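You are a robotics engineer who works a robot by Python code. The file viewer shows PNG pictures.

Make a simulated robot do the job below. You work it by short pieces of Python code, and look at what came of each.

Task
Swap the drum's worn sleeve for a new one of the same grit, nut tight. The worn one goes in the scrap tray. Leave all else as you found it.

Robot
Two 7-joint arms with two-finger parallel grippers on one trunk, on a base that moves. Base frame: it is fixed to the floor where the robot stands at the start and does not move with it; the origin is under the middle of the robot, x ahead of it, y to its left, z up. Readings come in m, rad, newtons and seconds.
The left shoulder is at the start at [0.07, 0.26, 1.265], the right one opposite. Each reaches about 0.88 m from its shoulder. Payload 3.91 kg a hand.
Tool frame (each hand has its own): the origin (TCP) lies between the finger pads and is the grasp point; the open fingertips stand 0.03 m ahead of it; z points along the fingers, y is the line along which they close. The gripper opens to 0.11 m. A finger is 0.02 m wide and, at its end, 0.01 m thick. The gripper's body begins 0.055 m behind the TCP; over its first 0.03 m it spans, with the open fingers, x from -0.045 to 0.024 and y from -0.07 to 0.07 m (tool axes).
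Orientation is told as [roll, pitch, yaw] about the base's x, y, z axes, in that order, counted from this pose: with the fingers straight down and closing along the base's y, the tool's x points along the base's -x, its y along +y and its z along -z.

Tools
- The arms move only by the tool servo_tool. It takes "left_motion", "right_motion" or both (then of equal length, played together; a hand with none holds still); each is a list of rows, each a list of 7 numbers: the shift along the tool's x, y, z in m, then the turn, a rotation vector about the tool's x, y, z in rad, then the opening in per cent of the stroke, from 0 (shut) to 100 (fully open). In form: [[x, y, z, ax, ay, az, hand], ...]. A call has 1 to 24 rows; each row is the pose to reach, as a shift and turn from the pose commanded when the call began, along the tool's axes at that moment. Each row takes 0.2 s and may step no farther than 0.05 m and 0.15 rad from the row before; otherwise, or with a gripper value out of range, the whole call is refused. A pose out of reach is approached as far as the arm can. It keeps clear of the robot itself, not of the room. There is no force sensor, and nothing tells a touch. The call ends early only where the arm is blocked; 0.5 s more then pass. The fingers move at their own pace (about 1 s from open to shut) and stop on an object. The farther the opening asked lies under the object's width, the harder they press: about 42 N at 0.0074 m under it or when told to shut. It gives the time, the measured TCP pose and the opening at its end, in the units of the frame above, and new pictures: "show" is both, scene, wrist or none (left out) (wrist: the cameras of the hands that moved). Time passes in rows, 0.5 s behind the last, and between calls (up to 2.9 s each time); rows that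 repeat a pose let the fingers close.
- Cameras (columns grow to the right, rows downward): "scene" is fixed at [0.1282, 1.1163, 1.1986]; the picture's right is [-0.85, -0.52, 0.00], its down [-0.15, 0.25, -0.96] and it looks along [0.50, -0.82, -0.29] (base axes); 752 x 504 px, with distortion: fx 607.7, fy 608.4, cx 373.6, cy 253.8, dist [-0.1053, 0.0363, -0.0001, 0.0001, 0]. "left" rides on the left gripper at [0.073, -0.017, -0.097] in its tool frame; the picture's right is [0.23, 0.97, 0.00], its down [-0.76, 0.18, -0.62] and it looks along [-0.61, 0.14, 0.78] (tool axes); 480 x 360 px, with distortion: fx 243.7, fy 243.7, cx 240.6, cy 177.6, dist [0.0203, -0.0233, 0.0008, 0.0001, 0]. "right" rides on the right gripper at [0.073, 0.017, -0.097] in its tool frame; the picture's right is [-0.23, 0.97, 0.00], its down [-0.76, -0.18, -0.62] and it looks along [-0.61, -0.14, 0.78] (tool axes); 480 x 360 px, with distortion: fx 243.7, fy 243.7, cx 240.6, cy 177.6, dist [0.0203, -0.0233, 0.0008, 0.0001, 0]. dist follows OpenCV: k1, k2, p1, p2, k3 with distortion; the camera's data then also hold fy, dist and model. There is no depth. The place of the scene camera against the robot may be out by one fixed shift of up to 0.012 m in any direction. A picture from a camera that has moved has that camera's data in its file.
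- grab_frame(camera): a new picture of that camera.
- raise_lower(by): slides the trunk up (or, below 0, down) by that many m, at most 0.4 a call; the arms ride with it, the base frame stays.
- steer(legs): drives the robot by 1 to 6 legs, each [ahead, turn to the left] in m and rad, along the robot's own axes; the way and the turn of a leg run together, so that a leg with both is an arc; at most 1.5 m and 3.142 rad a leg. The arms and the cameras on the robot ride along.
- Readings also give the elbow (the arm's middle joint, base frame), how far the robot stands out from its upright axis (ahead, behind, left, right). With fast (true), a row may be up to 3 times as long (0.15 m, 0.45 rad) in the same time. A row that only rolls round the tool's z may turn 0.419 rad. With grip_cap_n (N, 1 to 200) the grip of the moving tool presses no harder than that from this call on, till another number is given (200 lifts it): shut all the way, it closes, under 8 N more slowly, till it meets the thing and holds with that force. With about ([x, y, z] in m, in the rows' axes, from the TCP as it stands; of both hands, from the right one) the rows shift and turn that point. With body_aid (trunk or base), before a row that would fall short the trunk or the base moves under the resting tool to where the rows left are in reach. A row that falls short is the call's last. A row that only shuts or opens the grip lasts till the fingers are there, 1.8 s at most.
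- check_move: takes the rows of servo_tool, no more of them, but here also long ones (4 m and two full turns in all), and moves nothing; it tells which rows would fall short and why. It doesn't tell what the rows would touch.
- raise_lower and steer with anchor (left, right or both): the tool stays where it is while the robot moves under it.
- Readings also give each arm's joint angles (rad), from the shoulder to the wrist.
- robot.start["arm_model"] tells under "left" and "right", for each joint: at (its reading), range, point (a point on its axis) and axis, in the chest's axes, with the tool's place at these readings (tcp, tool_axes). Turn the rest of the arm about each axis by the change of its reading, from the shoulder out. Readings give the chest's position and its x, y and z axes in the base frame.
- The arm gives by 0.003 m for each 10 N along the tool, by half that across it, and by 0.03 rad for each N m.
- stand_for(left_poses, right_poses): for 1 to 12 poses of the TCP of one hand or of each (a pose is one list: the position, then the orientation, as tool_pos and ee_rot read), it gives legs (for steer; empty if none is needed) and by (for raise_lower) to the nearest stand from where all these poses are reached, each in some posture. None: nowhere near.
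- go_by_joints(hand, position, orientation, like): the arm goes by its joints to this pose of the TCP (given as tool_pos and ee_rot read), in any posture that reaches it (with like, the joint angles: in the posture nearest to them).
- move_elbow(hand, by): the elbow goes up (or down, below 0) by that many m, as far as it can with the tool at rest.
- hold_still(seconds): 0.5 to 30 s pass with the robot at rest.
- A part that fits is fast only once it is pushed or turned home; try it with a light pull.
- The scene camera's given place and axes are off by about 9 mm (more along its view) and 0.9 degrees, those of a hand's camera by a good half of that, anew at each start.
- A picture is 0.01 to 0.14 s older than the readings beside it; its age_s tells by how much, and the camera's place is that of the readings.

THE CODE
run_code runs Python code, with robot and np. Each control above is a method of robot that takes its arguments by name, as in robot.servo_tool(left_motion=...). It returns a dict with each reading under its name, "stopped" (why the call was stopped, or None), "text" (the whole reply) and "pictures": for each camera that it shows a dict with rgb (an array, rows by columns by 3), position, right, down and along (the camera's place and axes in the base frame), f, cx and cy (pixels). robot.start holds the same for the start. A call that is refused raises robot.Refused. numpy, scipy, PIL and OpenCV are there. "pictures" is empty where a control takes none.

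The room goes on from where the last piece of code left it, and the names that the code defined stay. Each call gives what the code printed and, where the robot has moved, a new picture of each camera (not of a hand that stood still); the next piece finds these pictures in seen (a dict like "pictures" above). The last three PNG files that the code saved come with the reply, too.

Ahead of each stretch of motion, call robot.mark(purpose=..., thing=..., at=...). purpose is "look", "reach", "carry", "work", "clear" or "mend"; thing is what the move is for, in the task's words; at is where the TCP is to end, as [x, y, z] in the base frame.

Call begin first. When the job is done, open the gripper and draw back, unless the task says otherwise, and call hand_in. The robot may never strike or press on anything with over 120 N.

Request:
begin()

```text
The code runs in /workdir/runs/start0.
time: 0.0
left_tool_pos: [0.5321, 0.3445, 1.0934]
left_ee_rot: [0.0, 0.001, -0.001]
left_finger_gap: 0.1101
left_joint angles: [1.977, 0.745, -1.922, 1.721, -1.459, 0.283, 2.508]
left_elbow: [0.3475, 0.4957, 1.374]
right_tool_pos: [0.378, -0.0842, 1.1324]
right_ee_rot: [0.0, 0.0, 0.0]
right_finger_gap: 0.1099
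right_joint angles: [1.951, 0.243, -1.506, 2.229, -1.459, 0.386, -2.691]
right_elbow: [0.4167, -0.3245, 1.4042]
trunk travel left (down, up): [-0.775, 0.165]
robot x, y, heading: [0.0003, -0.0018, 0.004]
stands out: [0.585, 0.284, 0.574, 0.389]
chest position: [-0.0008, 0.0007, 1.2647]
chest axes: [[1.0, 0.0, -0.0002], [0.0, 1.0, -0.0001], [0.0002, 0.0001, 1.0]]
at 0 s; pictures: scene, right, left
```

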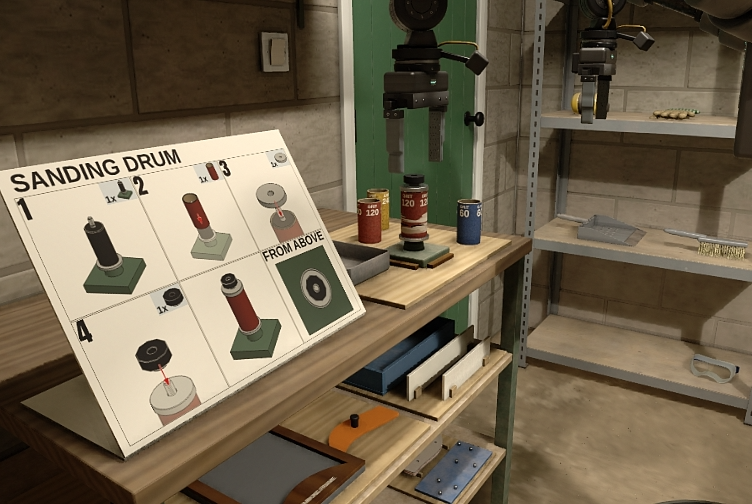

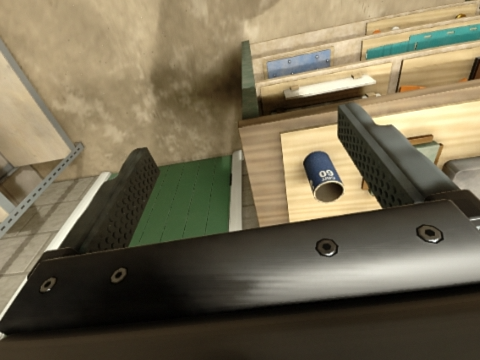

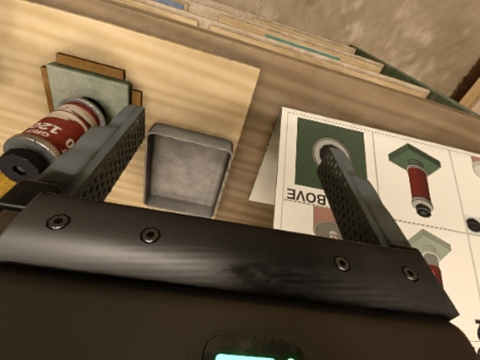

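```python
from PIL import Image
import cv2, json
print(robot.start.keys())
print(robot.start['text'])
P=robot.start['pictures']
for k,v in P.items():
    print(k,{a:(b if a!='rgb' else b.shape) for a,b in v.items()})
print(robot.start['arm_model'])
def crop(p,box,s,name):
    im=Image.fromarray(p['rgb']).crop(box)
    im=im.resize((int(im.width*s),int(im.height*s)),Image.LANCZOS); im.save(name)
crop(P['scene'],(320,150,540,320),5,'a.png')
crop(P['scene'],(0,120,380,470),3,'b.png')
crop(P['left'],(0,0,480,360),2.5,'c.png')
```

```text
dict_keys(['stopped', 'text', 'time', 'left_tool_pos', 'left_ee_rot', 'left_finger_gap', 'left_joint angles', 'left_elbow', 'right_tool_pos', 'right_ee_rot', 'right_finger_gap', 'right_joint angles', 'right_elbow', 'trunk travel left (down, up)', 'robot x, y, heading', 'stands out', 'chest position', 'chest axes', 'pictures', 'arm_model'])
time: 0.0
left_tool_pos: [0.5321, 0.3445, 1.0934]
left_ee_rot: [0.0, 0.001, -0.001]
left_finger_gap: 0.1101
left_joint angles: [1.977, 0.745, -1.922, 1.721, -1.459, 0.283, 2.508]
left_elbow: [0.3475, 0.4957, 1.374]
right_tool_pos: [0.378, -0.0842, 1.1324]
right_ee_rot: [0.0, 0.0, 0.0]
right_finger_gap: 0.1099
right_joint angles: [1.951, 0.243, -1.506, 2.229, -1.459, 0.386, -2.691]
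right_elbow: [0.4167, -0.3245, 1.4042]
trunk travel left (down, up): [-0.775, 0.165]
robot x, y, heading: [0.0003, -0.0018, 0.004]
stands out: [0.585, 0.284, 0.574, 0.389]
chest position: [-0.0008, 0.0007, 1.2647]
chest axes: [[1.0, 0.0, -0.0002], [0.0, 1.0, -0.0001], [0.0002, 0.0001, 1.0]]
scene {'position': array([0.1282, 1.1163, 1.1986]), 'right': array([-0.8529, -0.522 ,  0.    ]), 'down': array([-0.1501,  0.2453, -0.9577]), 'along': array([ 0.4999, -0.8169, -0.2876]), 'f': 607.7, 'cx': 373.6, 'cy': 253.8, 'fy': 608.4, 'dist': array([-1.053e-01,  3.630e-02, -1.000e-04,  1.000e-04,  0.000e+00]), 'model': 'radial', 'age_s': 0.079, 'rgb': (504, 752, 3)}
right {'position': array([ 0.3057, -0.0666,  1.2301]), 'right': array([ 2.275e-01,  9.738e-01, -5.000e-04]), 'down': array([ 0.7611, -0.1774,  0.6239]), 'along': array([ 0.6074, -0.1423, -0.7816]), 'f': 243.7, 'cx': 240.6, 'cy': 177.6, 'fy': 243.7, 'dist': array([ 0.0203, -0.0233,  0.0008,  0.0001,  0.    ]), 'model': 'radial', 'age_s': 0.033, 'rgb': (360, 480, 3)}
left {'position': array([0.4596, 0.3268, 1.1896]), 'right': array([-0.2254,  0.9743, -0.0021]), 'down': array([0.762 , 0.1776, 0.6227]), 'along': array([ 0.607 ,  0.1387, -0.7825]), 'f': 243.7, 'cx': 240.6, 'cy': 177.6, 'fy': 243.7, 'dist': array([ 0.0203, -0.0233,  0.0008,  0.0001,  0.    ]), 'model': 'radial', 'age_s': 0.04, 'rgb': (360, 480, 3)}
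{'left': {'at': [1.97798, 0.74543, -1.92178, 1.7202, -1.45997, 0.28205, 2.50891], 'range': [[-1.15192, 2.96706], [-0.40143, 2.56563], [-2.56563, 2.56563], [0.03491, 2.51327], [-1.46608, 1.46608], [-2.00713, 2.00713], [-3.00197, 3.00197]], 'point': [[0.0698, 0.1876, 0.0001], [0.0698, 0.26, 0.0001], [0.1464, 0.337, 0.0332], [0.3474, 0.4952, 0.1084], [0.5136, 0.3311, 0.0924], [0.531, 0.3438, 0.0179], [0.531, 0.3438, -0.0371]], 'axis': [[0.0, -1.0, -0.0001], [-0.3962, -0.0001, 0.9182], [-0.6747, -0.6782, -0.2912], [0.1579, 0.2528, -0.9545], [-0.7746, -0.5679, -0.2785], [-0.5912, 0.8065, -0.0001], [-0.0003, 0.0, 1.0]], 'slides': [False, False, False, False, False, False, False], 'tcp': [0.5311, 0.3438, -0.1721], 'tool_axes': [[-1.0, 0.0001, -0.0003], [0.0001, 1.0, 0.0], [0.0003, 0.0, -1.0]]}, 'right': {'at': [1.95163, 0.24243, -1.50535, 2.22931, -1.45997, 0.38642, -2.69095], 'range': [[-1.15192, 2.96706], [-0.40143, 2.56563], [-2.56563, 2.56563], [0.03491, 2.51327], [-1.46608, 1.46608], [-2.00713, 2.00713], [-3.00197, 3.00197]], 'point': [[0.0698, -0.1879, 0.0001], [0.0698, -0.2603, 0.0001], [0.1721, -0.2876, 0.041], [0.4169, -0.3211, 0.1413], [0.3511, -0.0967, 0.1292], [0.3775, -0.084, 0.0574], [0.3775, -0.084, 0.0024]], 'axis': [[0.0, -1.0, -0.0001], [0.3718, 0.0001, -0.9283], [0.9012, -0.24, 0.3609], [-0.3856, -0.0636, 0.9205], [0.8339, 0.403, 0.3772], [-0.4351, 0.9004, 0.0001], [0.0002, 0.0002, -1.0]], 'slides': [False, False, False, False, False, False, False], 'tcp': [0.3775, -0.084, -0.1326], 'tool_axes': [[-1.0, 0.0005, -0.0002], [0.0005, 1.0, 0.0002], [0.0002, 0.0002, -1.0]]}}
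at 0 s; pictures: a.png, b.png, c.png
```

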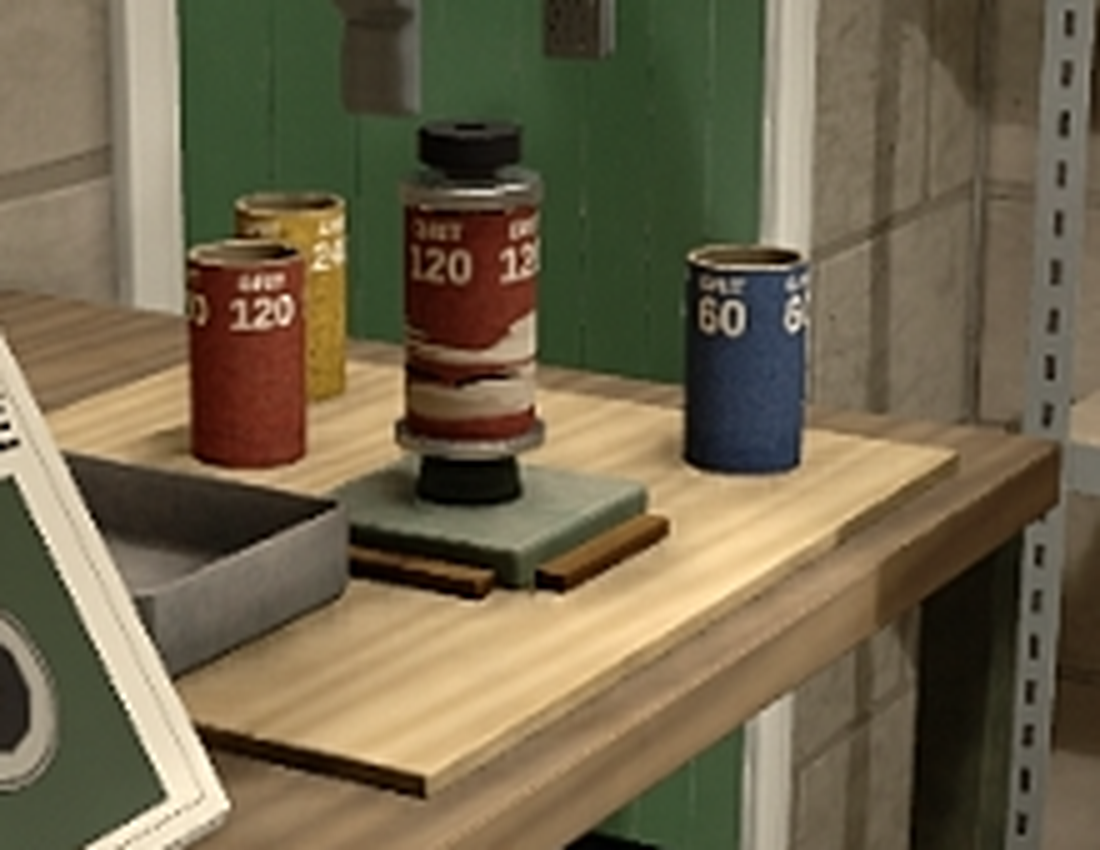

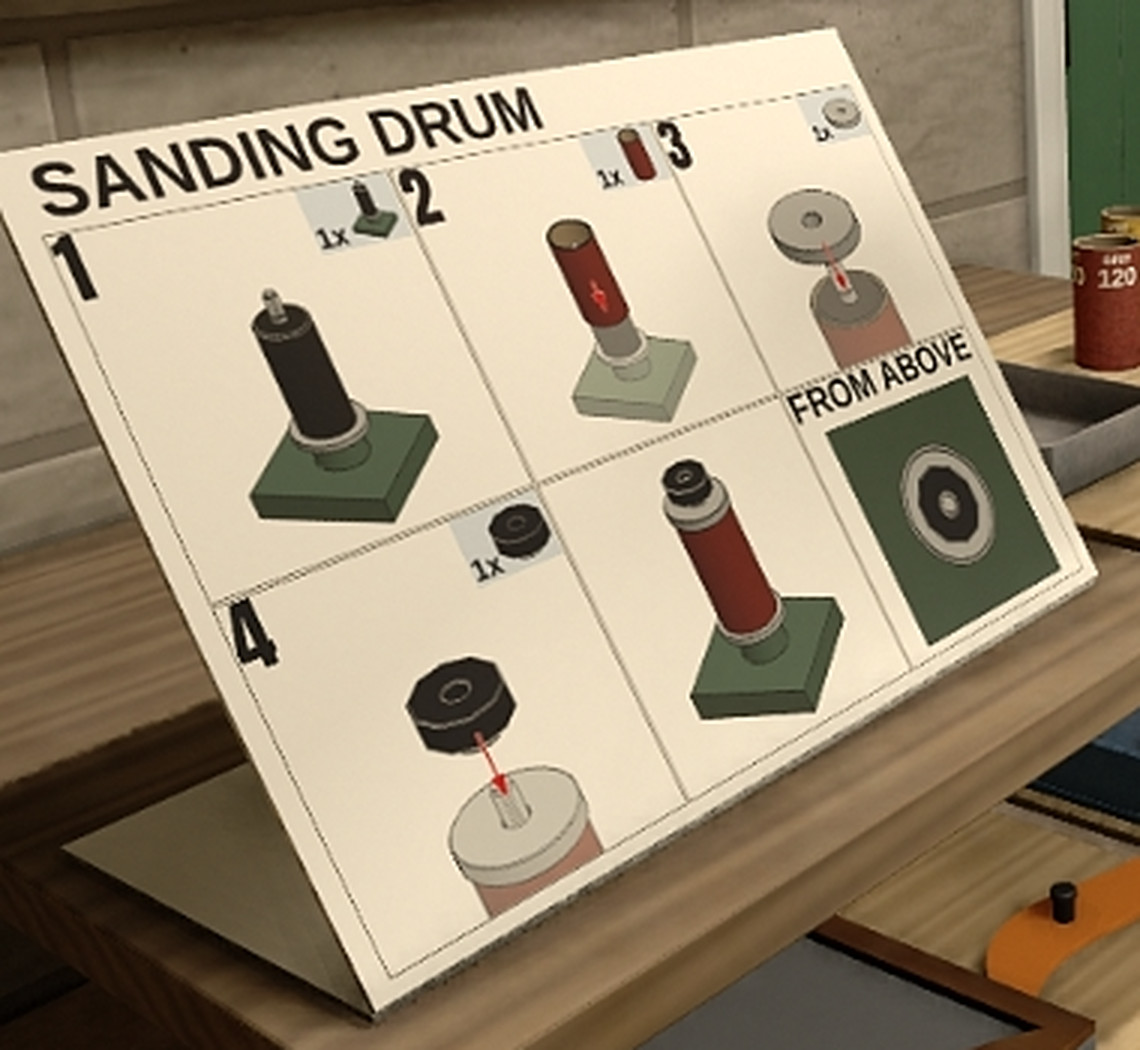

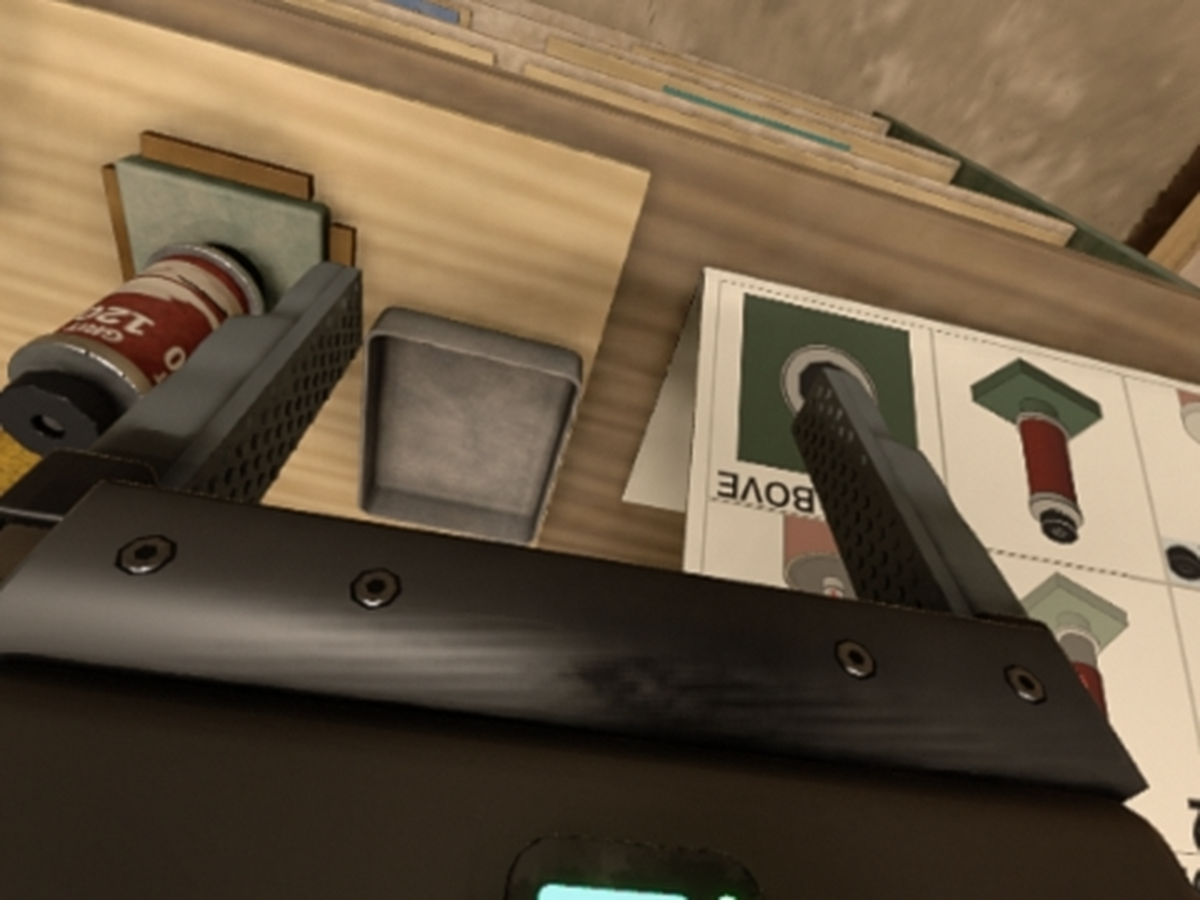

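```python
from scipy.spatial.transform import Rotation as Rot
def Kd(p):
    return np.array([[p['f'],0,p['cx']],[0,p.get('fy',p['f']),p['cy']],[0,0,1.]]), np.array(p['dist'],float)
def camR(p):
    R=np.array([p['right'],p['down'],p['along']],float)
    U,_,Vt=np.linalg.svd(R); return U@Vt
def ray(p,uv):
    K,d=Kd(p)
    n=cv2.undistortPoints(np.array([[uv]],float),K,d)[0,0]
    v=camR(p).T@np.array([n[0],n[1],1.]); return np.array(p['position'],float), v/np.linalg.norm(v)
def proj(p,X):
    K,d=Kd(p); X=np.atleast_2d(np.array(X,float))
    Xc=(X-p['position'])@camR(p).T
    return cv2.projectPoints(Xc,np.zeros(3),np.zeros(3),K,d)[0][:,0]
def tri(*obs):
    A=np.zeros((3,3));b=np.zeros(3);rs=[ray(p,uv) for p,uv in obs]
    for o,v in rs:
        M=np.eye(3)-np.outer(v,v);A+=M;b+=M@o
    X=np.linalg.solve(A,b)
    return X,[round(float(np.linalg.norm(np.cross(X-o,v))),4) for o,v in rs]
def onz(p,uv,z):
    o,v=ray(p,uv); return o+v*(z-o[2])/v[2]
np.set_printoptions(precision=4,suppress=True)
S,L,R_=P['scene'],P['left'],P['right']
sa=lambda x,y:(320+(x+.5)/5-.5,150+(y+.5)/5-.5)
lc=lambda x,y:((x+.5)/2.5-.5,(y+.5)/2.5-.5)
print('nut top',tri((S,sa(470,127)),(L,lc(48,427))))
print('board corner',tri((S,sa(427,778)),(L,lc(650,174))))
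print('base corner',tri((S,sa(520,552)),(L,lc(328,210))))
print('blue top',tri((S,sa(747,256)),(R_,(328.5,191.5))))
print('board corner2',tri((S,sa(958,453)),(R_,(280,133))))
crop(R_,(220,80,480,260),4.5,'a.png')
crop(L,(0,30,250,230),4.5,'b.png')
```

```text
nut top (array([0.6239, 0.1705, 1.0236]), [0.0003, 0.0003])
board corner (array([0.5343, 0.3676, 0.8636]), [0.0028, 0.0028])
base corner (array([0.58  , 0.2174, 0.8871]), [0.0027, 0.0027])
blue top (array([0.5824, 0.008 , 0.9515]), [0.0024, 0.0024])
board corner2 (array([ 0.5098, -0.0474,  0.8693]), [0.0007, 0.0007])
at 0 s; pictures: a.png, b.png
```

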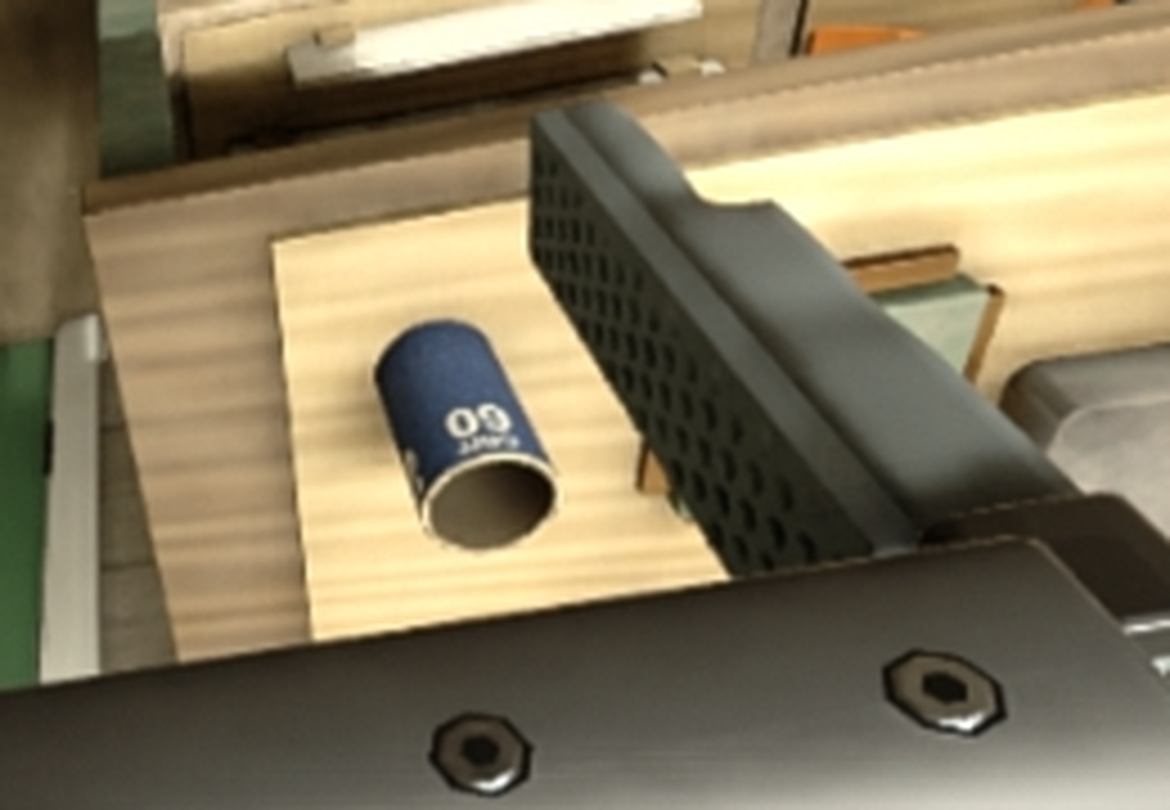

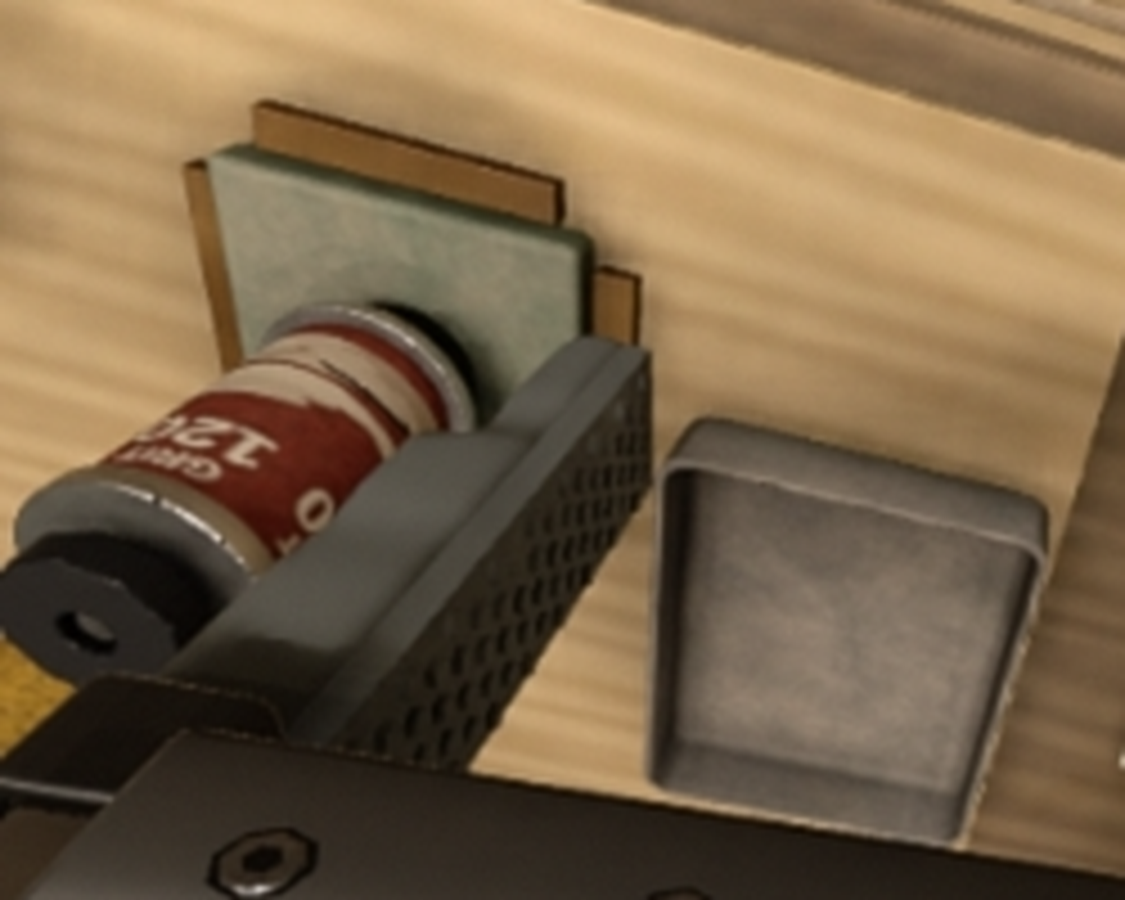

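```python
zb=0.866
def cylfit(p,lft,rgt,bot,z):
    # front-bottom point & side pixels
    b=onz(p,bot,z); o=p['position']; d=np.linalg.norm(b-o)
    a=np.arccos(ray(p,lft)[1]@ray(p,rgt)[1]); r=d*np.tan(a/2)
    h=b-o;h[2]=0;h/=np.linalg.norm(h); 
    r=(d+r)*np.tan(a/2)
    return b+h*r,r
print('red',cylfit(S,sa(190,440),sa(306,440),sa(248,467),zb))
print('blue',cylfit(S,sa(684,450),sa(801,450),sa(742,473),zb))
print('yellow',cylfit(S,sa(236,220),sa(346,220),sa(291,403),zb))
C=np.array([0.6239,0.1705])
def zat(p,uv,xy):
    o,v=ray(p,uv); t=(np.array(xy)-o[:2])@v[:2]/(v[:2]@v[:2]); return o+v*t
for n,(a,b) in dict(nuttop=((419,130),(523,130)),nutbot=((419,160),(523,160)),washtop=((401,180),(541,180)),washbot=((401,197),(541,197)),slv=((404,300),(539,300)),flangetop=((397,430),(544,430)),flangebot=((397,440),(544,440)),neck=((416,492),(522,492))).items():
    A=zat(S,sa(*a),C);B=zat(S,sa(*b),C);print(n,(A+B)/2,np.linalg.norm(A-B))
lb=lambda x,y:((x+.5)/4.5-.5,30+(y+.5)/4.5-.5)
for q in [(668,455),(1048,540),(965,848),(648,785)]: print('tray',onz(L,lb(*q),0.898))
print(tri((S,sa(343,503)),(L,lb(672,462))))
for q in [(212,155),(585,240)]: print('base',onz(L,lb(*q),0.885))
print('table edge',onz(R_,(239,127),0.858),onz(R_,(479,85),0.858))
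print('card', onz(L,lc(706,268),0.858), onz(L,lc(623,500),0.858), zat(S,(279,129),(0.68,0.42)))
for h in ['left','right']:
    poses=[[0.624,0.170,1.02,0,0,0],[0.624,0.170,1.15,0,0,0]]
    print(h,robot.stand_for(**{h+'_poses':poses}))
```

```text
red (array([0.7662, 0.0912, 0.866 ]), np.float64(0.023907372390373688))
blue (array([ 0.5883, -0.007 ,  0.866 ]), np.float64(0.023838769835633537))
yellow (array([ 0.8046, -0.0069,  0.866 ]), np.float64(0.024396576871819942))
nuttop [0.6237 0.1707 1.0228] 0.03668145067217368
nutbot [0.6235 0.1707 1.0121] 0.036777033665579696
washtop [0.6233 0.1708 1.0049] 0.04958347069431557
washbot [0.6232 0.1708 0.9988] 0.0496576965968108
slv [0.6225 0.1704 0.9615] 0.04833011836239569
flangetop [0.6219 0.1702 0.9133] 0.053265925405276277
flangebot [0.6219 0.1702 0.9096] 0.0533168714140588
neck [0.6222 0.17   0.8898] 0.03865201249682114
tray [0.6363 0.2412 0.898 ]
tray [0.6396 0.3561 0.898 ]
tray [0.7851 0.3535 0.898 ]
tray [0.7775 0.2334 0.898 ]
(array([0.6341, 0.2435, 0.9028]), [0.0012, 0.0012])
base [0.582  0.1222 0.885 ]
base [0.583  0.2159 0.885 ]
table edge [ 0.4887 -0.1123  0.858 ] [0.5023 0.2558 0.858 ]
card [0.5794 0.4139 0.858 ] [0.7649 0.4127 0.858 ] [0.7017 0.4383 1.1211]
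left {'stopped': None, 'text': 'legs: [[0.075, 0.0]]\nby: 0.0', 'legs': [[0.075, 0.0]], 'by': 0.0, 'pictures': {}}
right {'stopped': None, 'text': 'legs: [[0.0, 0.785], [0.1061, 0.0], [0.0, -0.524]]\nby: 0.0', 'legs': [[0.0, 0.785], [0.1061, 0.0], [0.0, -0.524]], 'by': 0.0, 'pictures': {}}
at 0 s; pictures: scene
```

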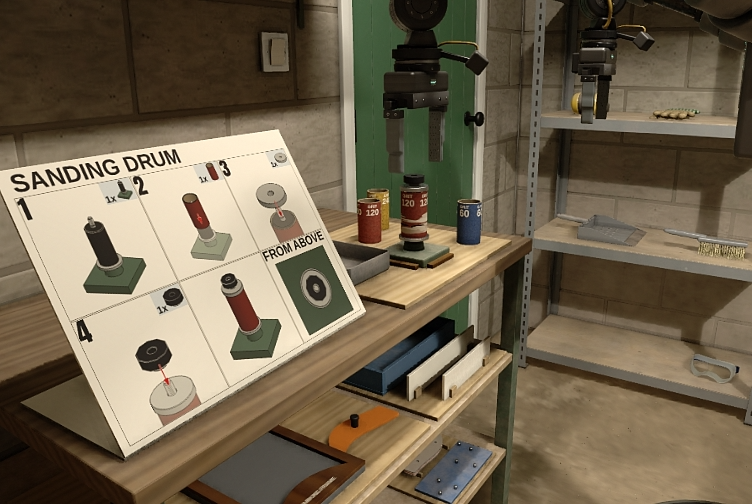

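```python
AM=robot.start['arm_model']
from scipy.optimize import least_squares
def fk(hand,q,full=False):
    m=AM[hand];R=np.eye(3);t=np.zeros(3);pts=[]
    for i in range(7):
        a=np.array(m['axis'][i]);a=a/np.linalg.norm(a);p=np.array(m['point'][i])
        pts.append(R@p+t)
        Ri=Rot.from_rotvec(a*(q[i]-m['at'][i])).as_matrix()
        t=R@(p-Ri@p)+t;R=R@Ri
    X=R@np.array(m['tcp'])+t;T=R@np.array(m['tool_axes']).T
    return (X,T,np.array(pts)) if full else (X,T)
R0=np.diag([-1.,1,-1])
def rpy2R(e): return Rot.from_euler('xyz',e).as_matrix()@R0
def R2rpy(R): return Rot.from_matrix(R@R0.T).as_euler('xyz')
def ik(hand,X,T,chest,q0=None,w=0.002):
    m=AM[hand];rg=np.array(m['range']);q0=np.array(m['at'] if q0 is None else q0)
    q0=np.clip(q0,rg[:,0]+.02,rg[:,1]-.02)
    def f(q):
        x,t=fk(hand,q);return np.r_[x+chest-X,0.2*Rot.from_matrix(t@T.T).as_rotvec(),w*(q-q0)]
    r=least_squares(f,q0,bounds=(rg[:,0]+.01,rg[:,1]-.01));return r.x,np.linalg.norm(r.fun[:6])
for h in ['left','right']:
  for name,poses in dict(drum=[[0.624,0.170,1.02,0,0,0],[0.624,0.170,1.13,0,0,0]],red=[[0.766,0.091,0.94,0,0,0],[0.766,0.091,1.12,0,0,0]],tray=[[0.70,0.295,0.94,0,0,0],[0.70,0.295,1.05,0,0,0]]).items():
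    print(h,name,robot.stand_for(**{h+'_poses':poses})['text'].replace('\n',' '))
for cx in [0.1,0.15,0.18]:
  for cz in [1.265,1.2,1.3]:
    out=[]
    for X in [[0.624,0.170,1.02],[0.624,0.170,1.13],[0.766,0.091,0.95],[0.766,0.091,1.12],[0.70,0.295,0.95]]:
        q,e=ik('left',np.array(X),R0,np.array([cx,0,cz]));out.append(round(e,3))
    print(cx,cz,out)
```

```text
left drum legs: [[0.075, 0.0]] by: 0.0
left red legs: [[0.15, 0.0], [0.0, -0.262]] by: 0.0
left tray legs: [[0.15, 0.0]] by: 0.0
right drum legs: [[0.0, 0.464], [0.1677, 0.0], [0.0, -0.464]] by: 0.0
right red legs: [[0.0, 0.464], [0.1677, 0.0], [0.0, -0.202]] by: 0.0
right tray legs: [[0.0, 0.927], [0.375, 0.0], [0.0, -0.927]] by: 0.0
0.1 1.265 [np.float64(0.0), np.float64(0.0), np.float64(0.0), np.float64(0.0), np.float64(0.0)]
0.1 1.2 [np.float64(0.0), np.float64(0.0), np.float64(0.0), np.float64(0.001), np.float64(0.0)]
0.1 1.3 [np.float64(0.0), np.float64(0.0), np.float64(0.0), np.float64(0.0), np.float64(0.0)]
0.15 1.265 [np.float64(0.012), np.float64(0.012), np.float64(0.0), np.float64(0.0), np.float64(0.0)]
0.15 1.2 [np.float64(0.014), np.float64(0.005), np.float64(0.0), np.float64(0.0), np.float64(0.0)]
0.15 1.3 [np.float64(0.008), np.float64(0.014), np.float64(0.0), np.float64(0.0), np.float64(0.0)]
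0.18 1.265 [np.float64(0.027), np.float64(0.028), np.float64(0.0), np.float64(0.0), np.float64(0.0)]
0.18 1.2 [np.float64(0.029), np.float64(0.02), np.float64(0.0), np.float64(0.0), np.float64(0.0)]
0.18 1.3 [np.float64(0.023), np.float64(0.029), np.float64(0.0), np.float64(0.0), np.float64(0.0)]
at 0 s; pictures: scene
```

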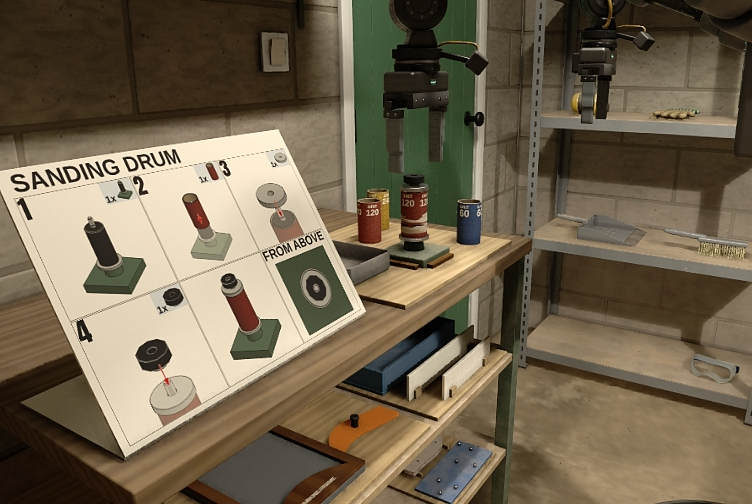

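```python
def yawR(y): return rpy2R([0,0,y])
cmd={'X':np.array(robot.start['left_tool_pos']),'yaw':0.0,'g':100.}
def rows_for(pts):
    T0=yawR(cmd['yaw'])
    return [[*(T0.T@(np.array(p[:3])-cmd['X'])).tolist(),0.,0.,float(-(p[3]-cmd['yaw'])),float(p[4])] for p in pts]
def chk(pts):
    r=robot.check_move(left_motion=rows_for(pts));print(r['text'])
chk([[0.474,0.17,1.12,-1.0,100],[0.474,0.17,1.09,-2.5,100],[0.474,0.17,1.05,-4,100],[0.474,0.17,1.03,-5.,100],[0.474,0.17,1.03,-5.5,100],[0.474,0.17,1.03,-5.8,100],[0.474,0.17,1.03,-6.1,100]])
chk([[0.474,0.17,1.12,-1.0,100],[0.474,0.17,1.03,-1.0,100],[0.474,0.17,1.03,-0.3,100],[0.474,0.17,1.03,0,100],[0.474,0.17,1.03,0.3,100]])
chk([[0.474,0.17,1.12,-1.0,100],[0.55,0.295,1.1,-1.0,100],[0.55,0.295,0.95,-1.0,100],[0.55,0.295,1.05,-1.0,100],[0.616,0.091,1.05,-1,100],[0.616,0.091,0.95,-1,100],[0.616,0.091,1.13,-1,100]])
for z in [0.1,0.2,0.3,0.4]: print(z,onz(S,(660,503),z),onz(S,(700,498),z),onz(S,(750,501),z))
print('leg foot',onz(S,(508,503),0.2), 'shelf corner',[onz(S,(512,353),z) for z in (0.6,0.65,0.7)])
crop(S,(300,300,752,504),2.5,'a.png')
```

```text
every row is in reach
left hand would fall short: row 4, 5 (row 4: joint 5, 7 at its end (1 is at the shoulder); short by 0.001 m and 0.07 rad; another posture of the arm reaches the last pose; with body_aid the robot looks for a place from which the rows are in reach)
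every row is in reach
0.1 [ 0.157  -0.4132  0.1   ] [ 0.0618 -0.4885  0.1   ] [-0.0619 -0.5412  0.1   ]
0.2 [ 0.1544 -0.274   0.2   ] [ 0.0679 -0.3424  0.2   ] [-0.0446 -0.3903  0.2   ]
0.3 [ 0.1518 -0.1347  0.3   ] [ 0.0739 -0.1964  0.3   ] [-0.0273 -0.2395  0.3   ]
0.4 [0.1491 0.0045 0.4   ] [ 0.08   -0.0503  0.4   ] [-0.01   -0.0886  0.4   ]
leg foot [ 0.4822 -0.0903  0.2   ] shelf corner [array([ 0.504 , -0.0894,  0.6   ]), array([0.4726, 0.0113, 0.65  ]), array([0.4412, 0.112 , 0.7   ])]
at 0 s; pictures: scene, a.png
```

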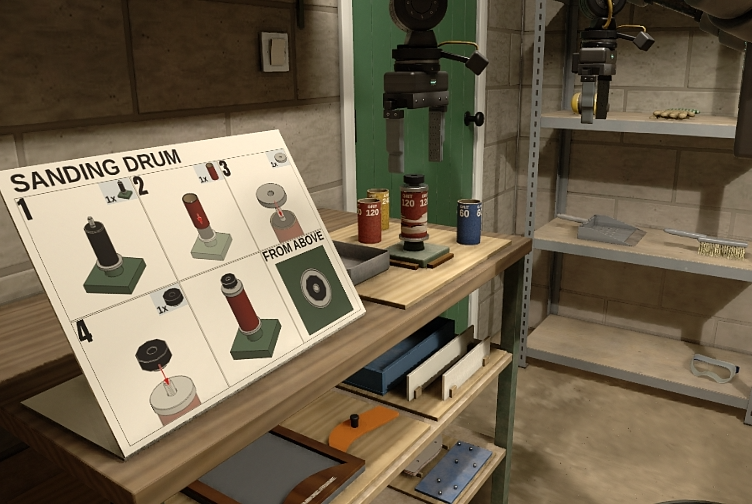

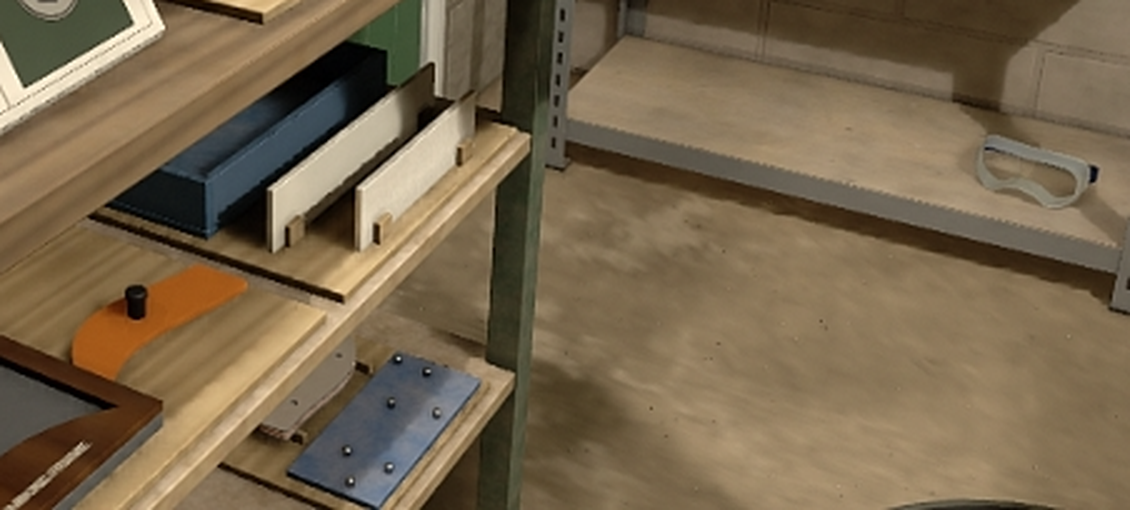

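```python
log=[]
def meas(r): return np.array(r['left_tool_pos']),np.array(r['left_ee_rot']),r['left_finger_gap']
def rep(r):
    print('t',r['time'],'stopped',r['stopped'],'pos',r['left_tool_pos'],'rot',r['left_ee_rot'],'gap',r['left_finger_gap'],'\n q',r['left_joint angles'],'chest',r['chest position'],'\n cmd',cmd)
def play(pts,show='both',**kw):
    r=robot.servo_tool(left_motion=rows_for(pts),show=show,**kw)
    p=pts[-1];cmd.update(X=np.array(p[:3],float),yaw=float(p[3]),g=float(p[4]))
    log.append(dict(r=r,cmd=dict(cmd)));rep(r);return r
def cur(): return np.r_[cmd['X'],cmd['yaw'],cmd['g']]
def ease(n,k=0.6):
    t=np.arange(1,n+1)/n;return (1-k)*t+k*(3*t**2-2*t**3)
def seg(a,b,n,k=0.6):
    a=np.array(a,float);b=np.array(b,float);return [a+(b-a)*s for s in ease(n,k)]
robot.mark(purpose='reach',thing='nut',at=[0.624,0.17,1.11])
r=play(seg(cur(),[0.474,0.17,1.11,-1.0,100],9))
r=robot.steer(legs=[[0.15,0.0]]);print(r['text'])
```

```text
t 2.3 stopped None pos [0.4718, 0.1682, 1.1085] rot [0.003, 0.004, -0.998] gap 0.1101 
 q [2.114, 0.407, -1.979, 2.011, -1.201, 0.372, 2.143] chest [0.0015, -0.0012, 1.2647] 
 cmd {'X': array([0.474, 0.17 , 1.11 ]), 'yaw': -1.0, 'g': 100.0}
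time: 4.1
left_tool_pos: [0.6221, 0.1681, 1.1065]
left_ee_rot: [-0.001, 0.004, -0.999]
left_finger_gap: 0.1101
left_joint angles: [2.112, 0.408, -1.979, 2.012, -1.201, 0.372, 2.145]
left_elbow: [0.5332, 0.3838, 1.4372]
right_tool_pos: [0.5283, -0.0847, 1.1299]
right_ee_rot: [0.0, 0.001, -0.005]
right_finger_gap: 0.1099
right_joint angles: [1.953, 0.243, -1.504, 2.227, -1.461, 0.389, -2.693]
right_elbow: [0.5659, -0.3227, 1.4045]
trunk travel left (down, up): [-0.774, 0.166]
robot x, y, heading: [0.1474, -0.0013, -0.003]
stands out: [0.538, 0.284, 0.456, 0.389]
chest position: [0.152, 0.0, 1.2639]
chest axes: [[1.0, -0.0021, -0.0021], [0.0021, 1.0, -0.0001], [0.0021, 0.0001, 1.0]]
at 4 s; pictures: scene, right, left
```

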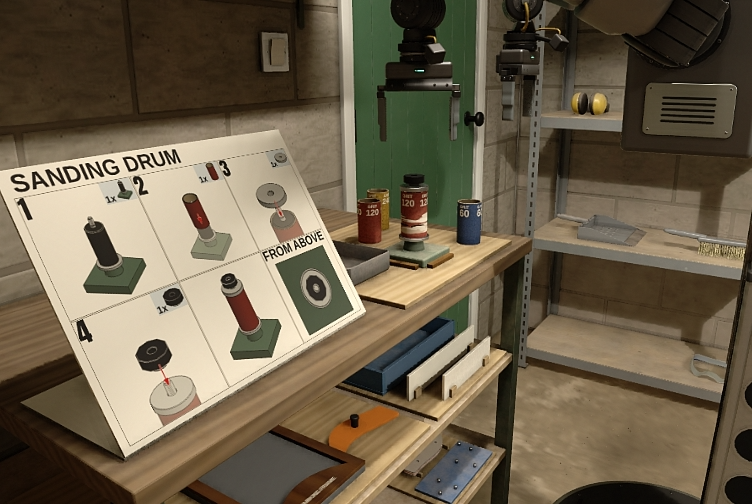

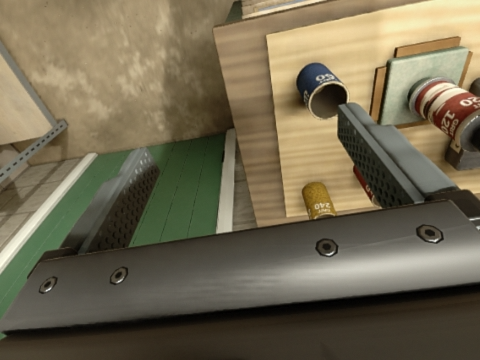

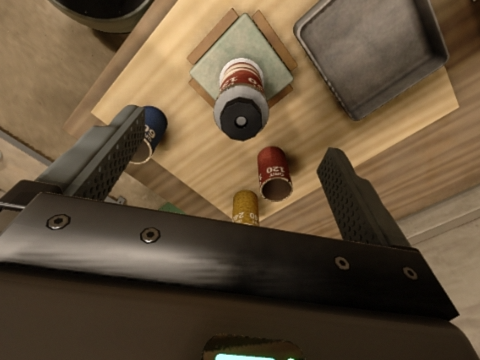

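```python
cmd['X']=cmd['X']+[0.15,0,0]
V={'0':dict(P),'1':dict(seen)}
print({k:v for k,v in seen['left'].items() if k!='rgb'})
crop(seen['left'],(180,0,320,140),7,'a.png')
crop(seen['left'],(0,0,480,260),2.5,'b.png')
crop(seen['right'],(250,0,480,230),4.5,'c.png')
```

```text
{'position': array([0.5706, 0.2191, 1.2056]), 'right': array([0.6956, 0.7184, 0.0014]), 'down': array([ 0.5631, -0.5465,  0.6199]), 'along': array([ 0.4462, -0.4304, -0.7847]), 'f': 243.7, 'cx': 240.6, 'cy': 177.6, 'fy': 243.7, 'dist': array([ 0.0203, -0.0233,  0.0008,  0.0001,  0.    ]), 'model': 'radial', 'age_s': 0.024}
at 4 s; pictures: a.png, b.png, c.png
```

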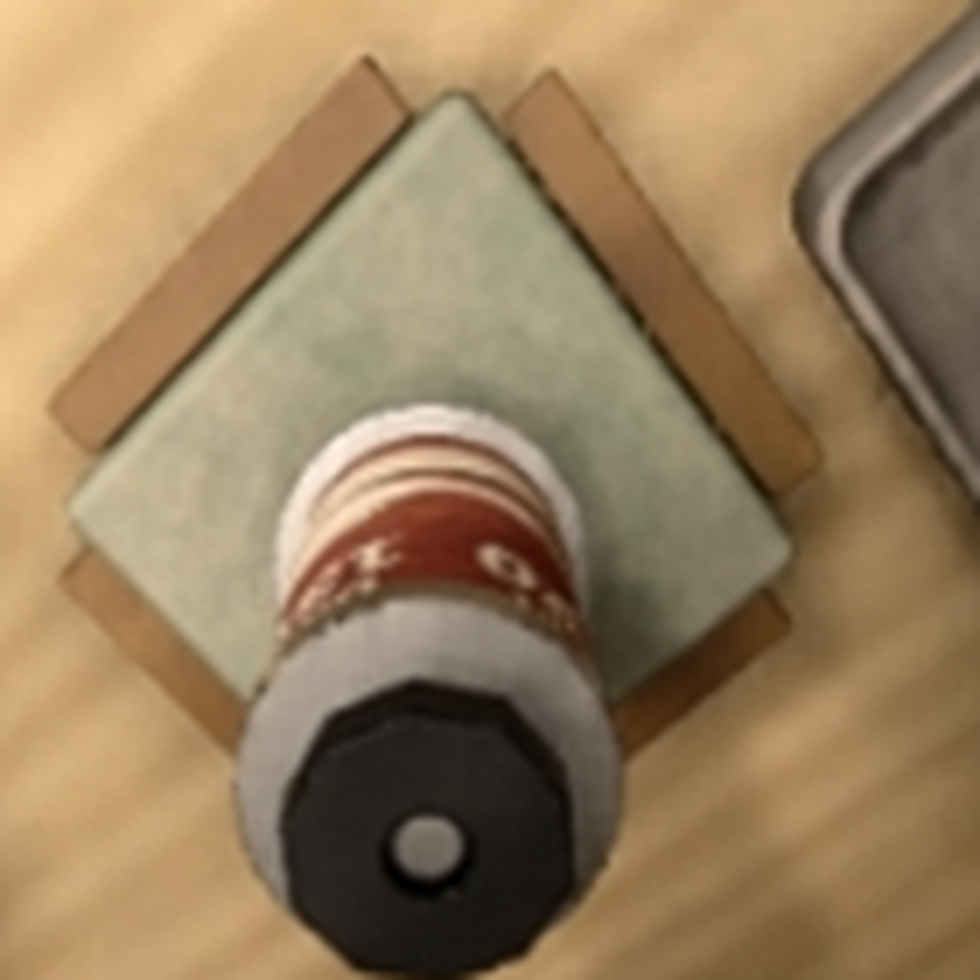

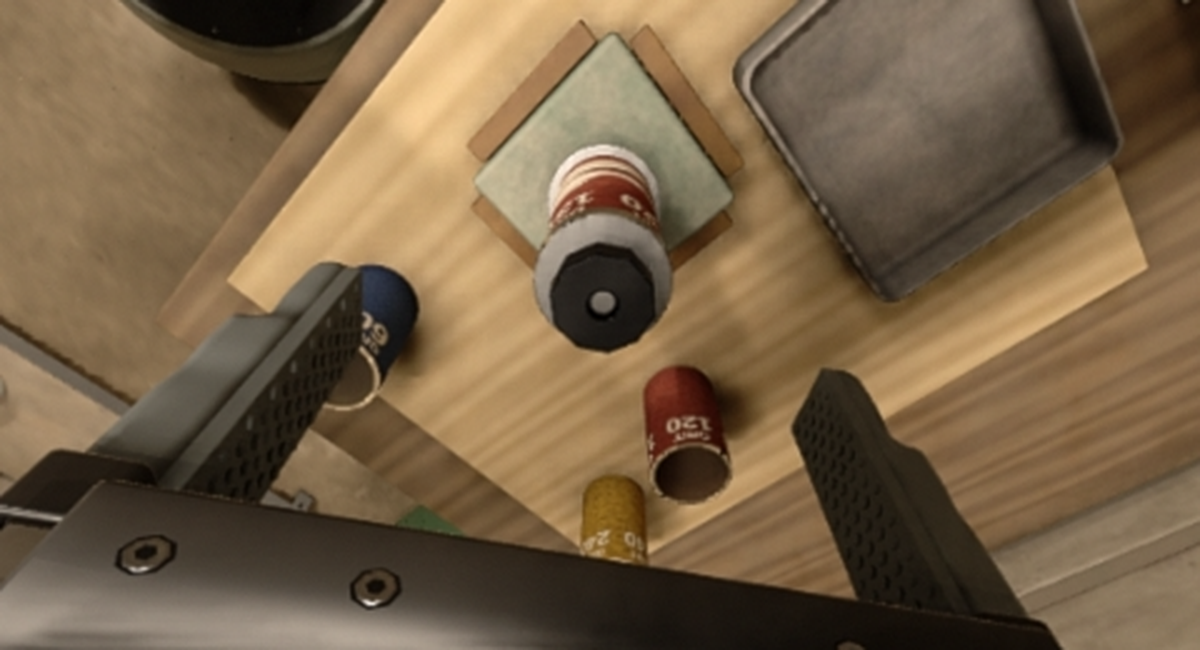

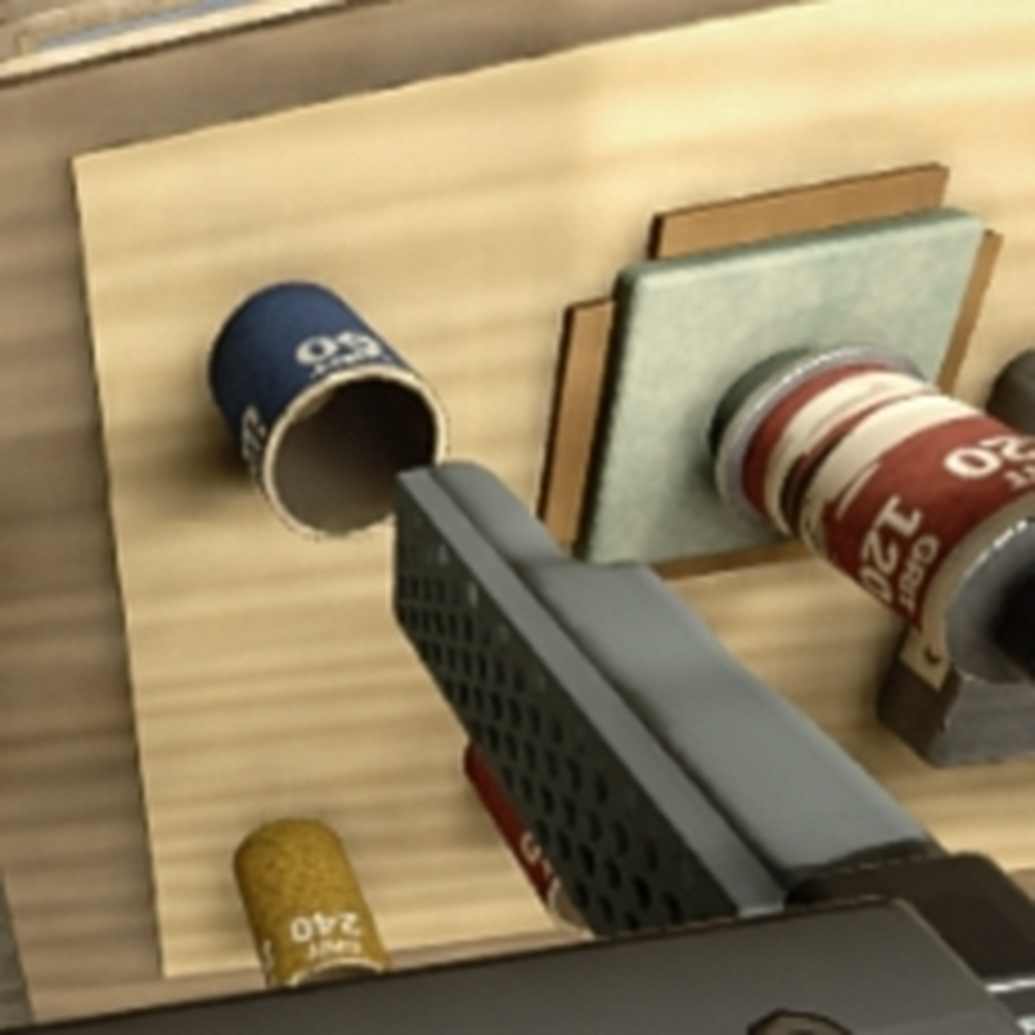

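```python
robot.mark(purpose='reach',thing='nut',at=[0.624,0.17,1.04])
r=play(seg(cur(),[0.624,0.17,1.075,-3.9,100],10))
V['2']=r['pictures']
crop(r['pictures']['left'],(170,10,320,180),6,'a.png')
```

```text
Traceback (most recent call last):
  File "code8", line 3, in <module>
    r=play(seg(cur(),[0.624,0.17,1.075,-3.9,100],10))
  File "code6", line 7, in play
    r=robot.servo_tool(left_motion=rows_for(pts),show=show,**kw)
Refused: row 2 steps farther than a row can; nothing moved
at 4 s; pictures: scene
```

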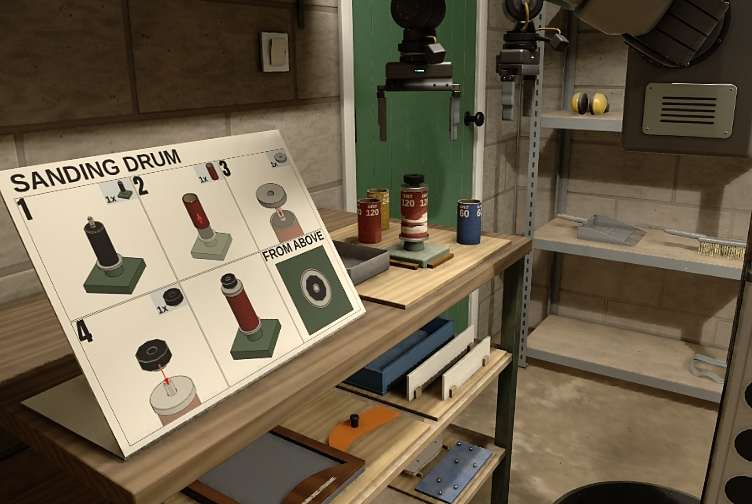

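```python
try:
    r=play(seg(cur(),[0.624,0.17,1.095,-3.9,100],10))
except robot.Refused as e:
    print('refused',e)
    r=play(seg(cur(),[0.624,0.17,1.075,-3.9,100],10),fast=True)
V['2']=r['pictures']
crop(r['pictures']['left'],(170,10,320,180),6,'a.png')
```

```text
t 6.6 stopped None pos [0.621, 0.1672, 1.0934] rot [-0.003, -0.002, 2.379] gap 0.1101 
 q [2.192, 0.351, -2.169, 2.03, -1.004, 0.368, -0.726] chest [0.1486, -0.0017, 1.2637] 
 cmd {'X': array([0.624, 0.17 , 1.095]), 'yaw': -3.9, 'g': 100.0}
at 7 s; pictures: scene, left, a.png
```

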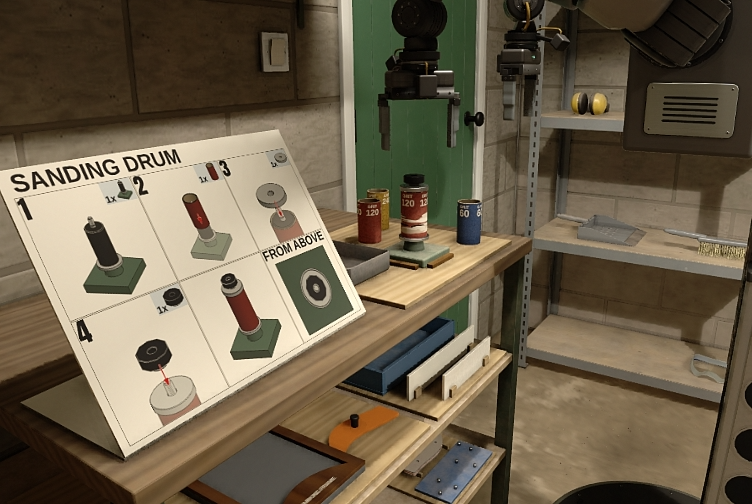

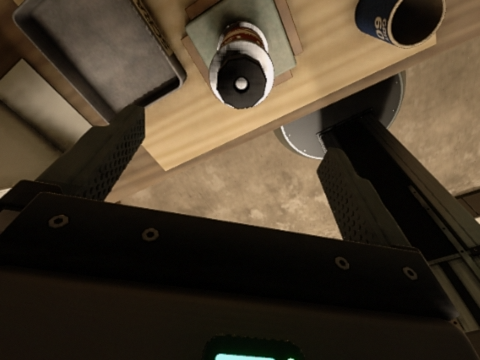

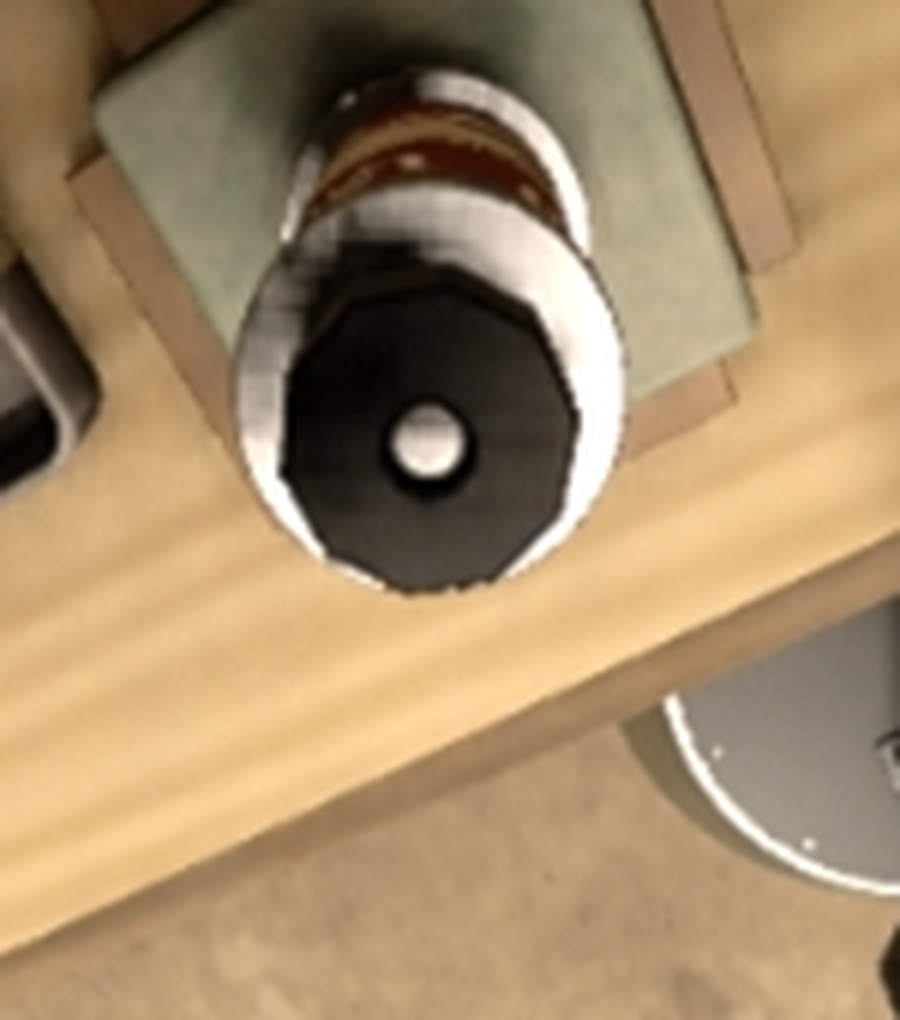

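```python
from PIL import ImageDraw
def gcrop(p,box,s,step=10,gamma=1.0,marks=None):
    a=p['rgb'] if isinstance(p,dict) else p
    a=(255*(a/255.)**gamma).astype(np.uint8)
    im=Image.fromarray(a).crop(box);im=im.resize((int(im.width*s),int(im.height*s)),Image.BICUBIC);d=ImageDraw.Draw(im)
    if step:
        for x in range(-(-box[0]//step)*step,box[2],step):
            X=(x-box[0]+.5)*s-.5;d.line([X,0,X,6],fill='cyan');d.text((X+2,6),str(x),fill='cyan')
        for y in range(-(-box[1]//step)*step,box[3],step):
            Y=(y-box[1]+.5)*s-.5;d.line([0,Y,6,Y],fill='cyan');d.text((8,Y-5),str(y),fill='cyan')
    if marks is not None:
        for m in marks:
            X=(m[0]-box[0]+.5)*s-.5;Y=(m[1]-box[1]+.5)*s-.5;d.ellipse([X-1.5,Y-1.5,X+1.5,Y+1.5],fill='lime')
    return im
def hcat(ims,name):
    W=sum(i.width for i in ims);H=max(i.height for i in ims);o=Image.new('RGB',(W,H));x=0
    for i in ims:o.paste(i,(x,0));x+=i.width
    o.save(name)
hcat([gcrop(V['1']['left'],(110,95,160,155),10,gamma=.7),gcrop(V['1']['left'],(305,135,355,195),10,gamma=.7)],'a.png')
hcat([gcrop(V['2']['left'],(110,95,160,155),10,gamma=.7),gcrop(V['2']['left'],(305,135,355,195),10,gamma=.7)],'b.png')
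gcrop(V['2']['left'],(0,0,480,200),3,20,gamma=.8).save('c.png')
```

```text
at 7 s; pictures: a.png, b.png, c.png
```

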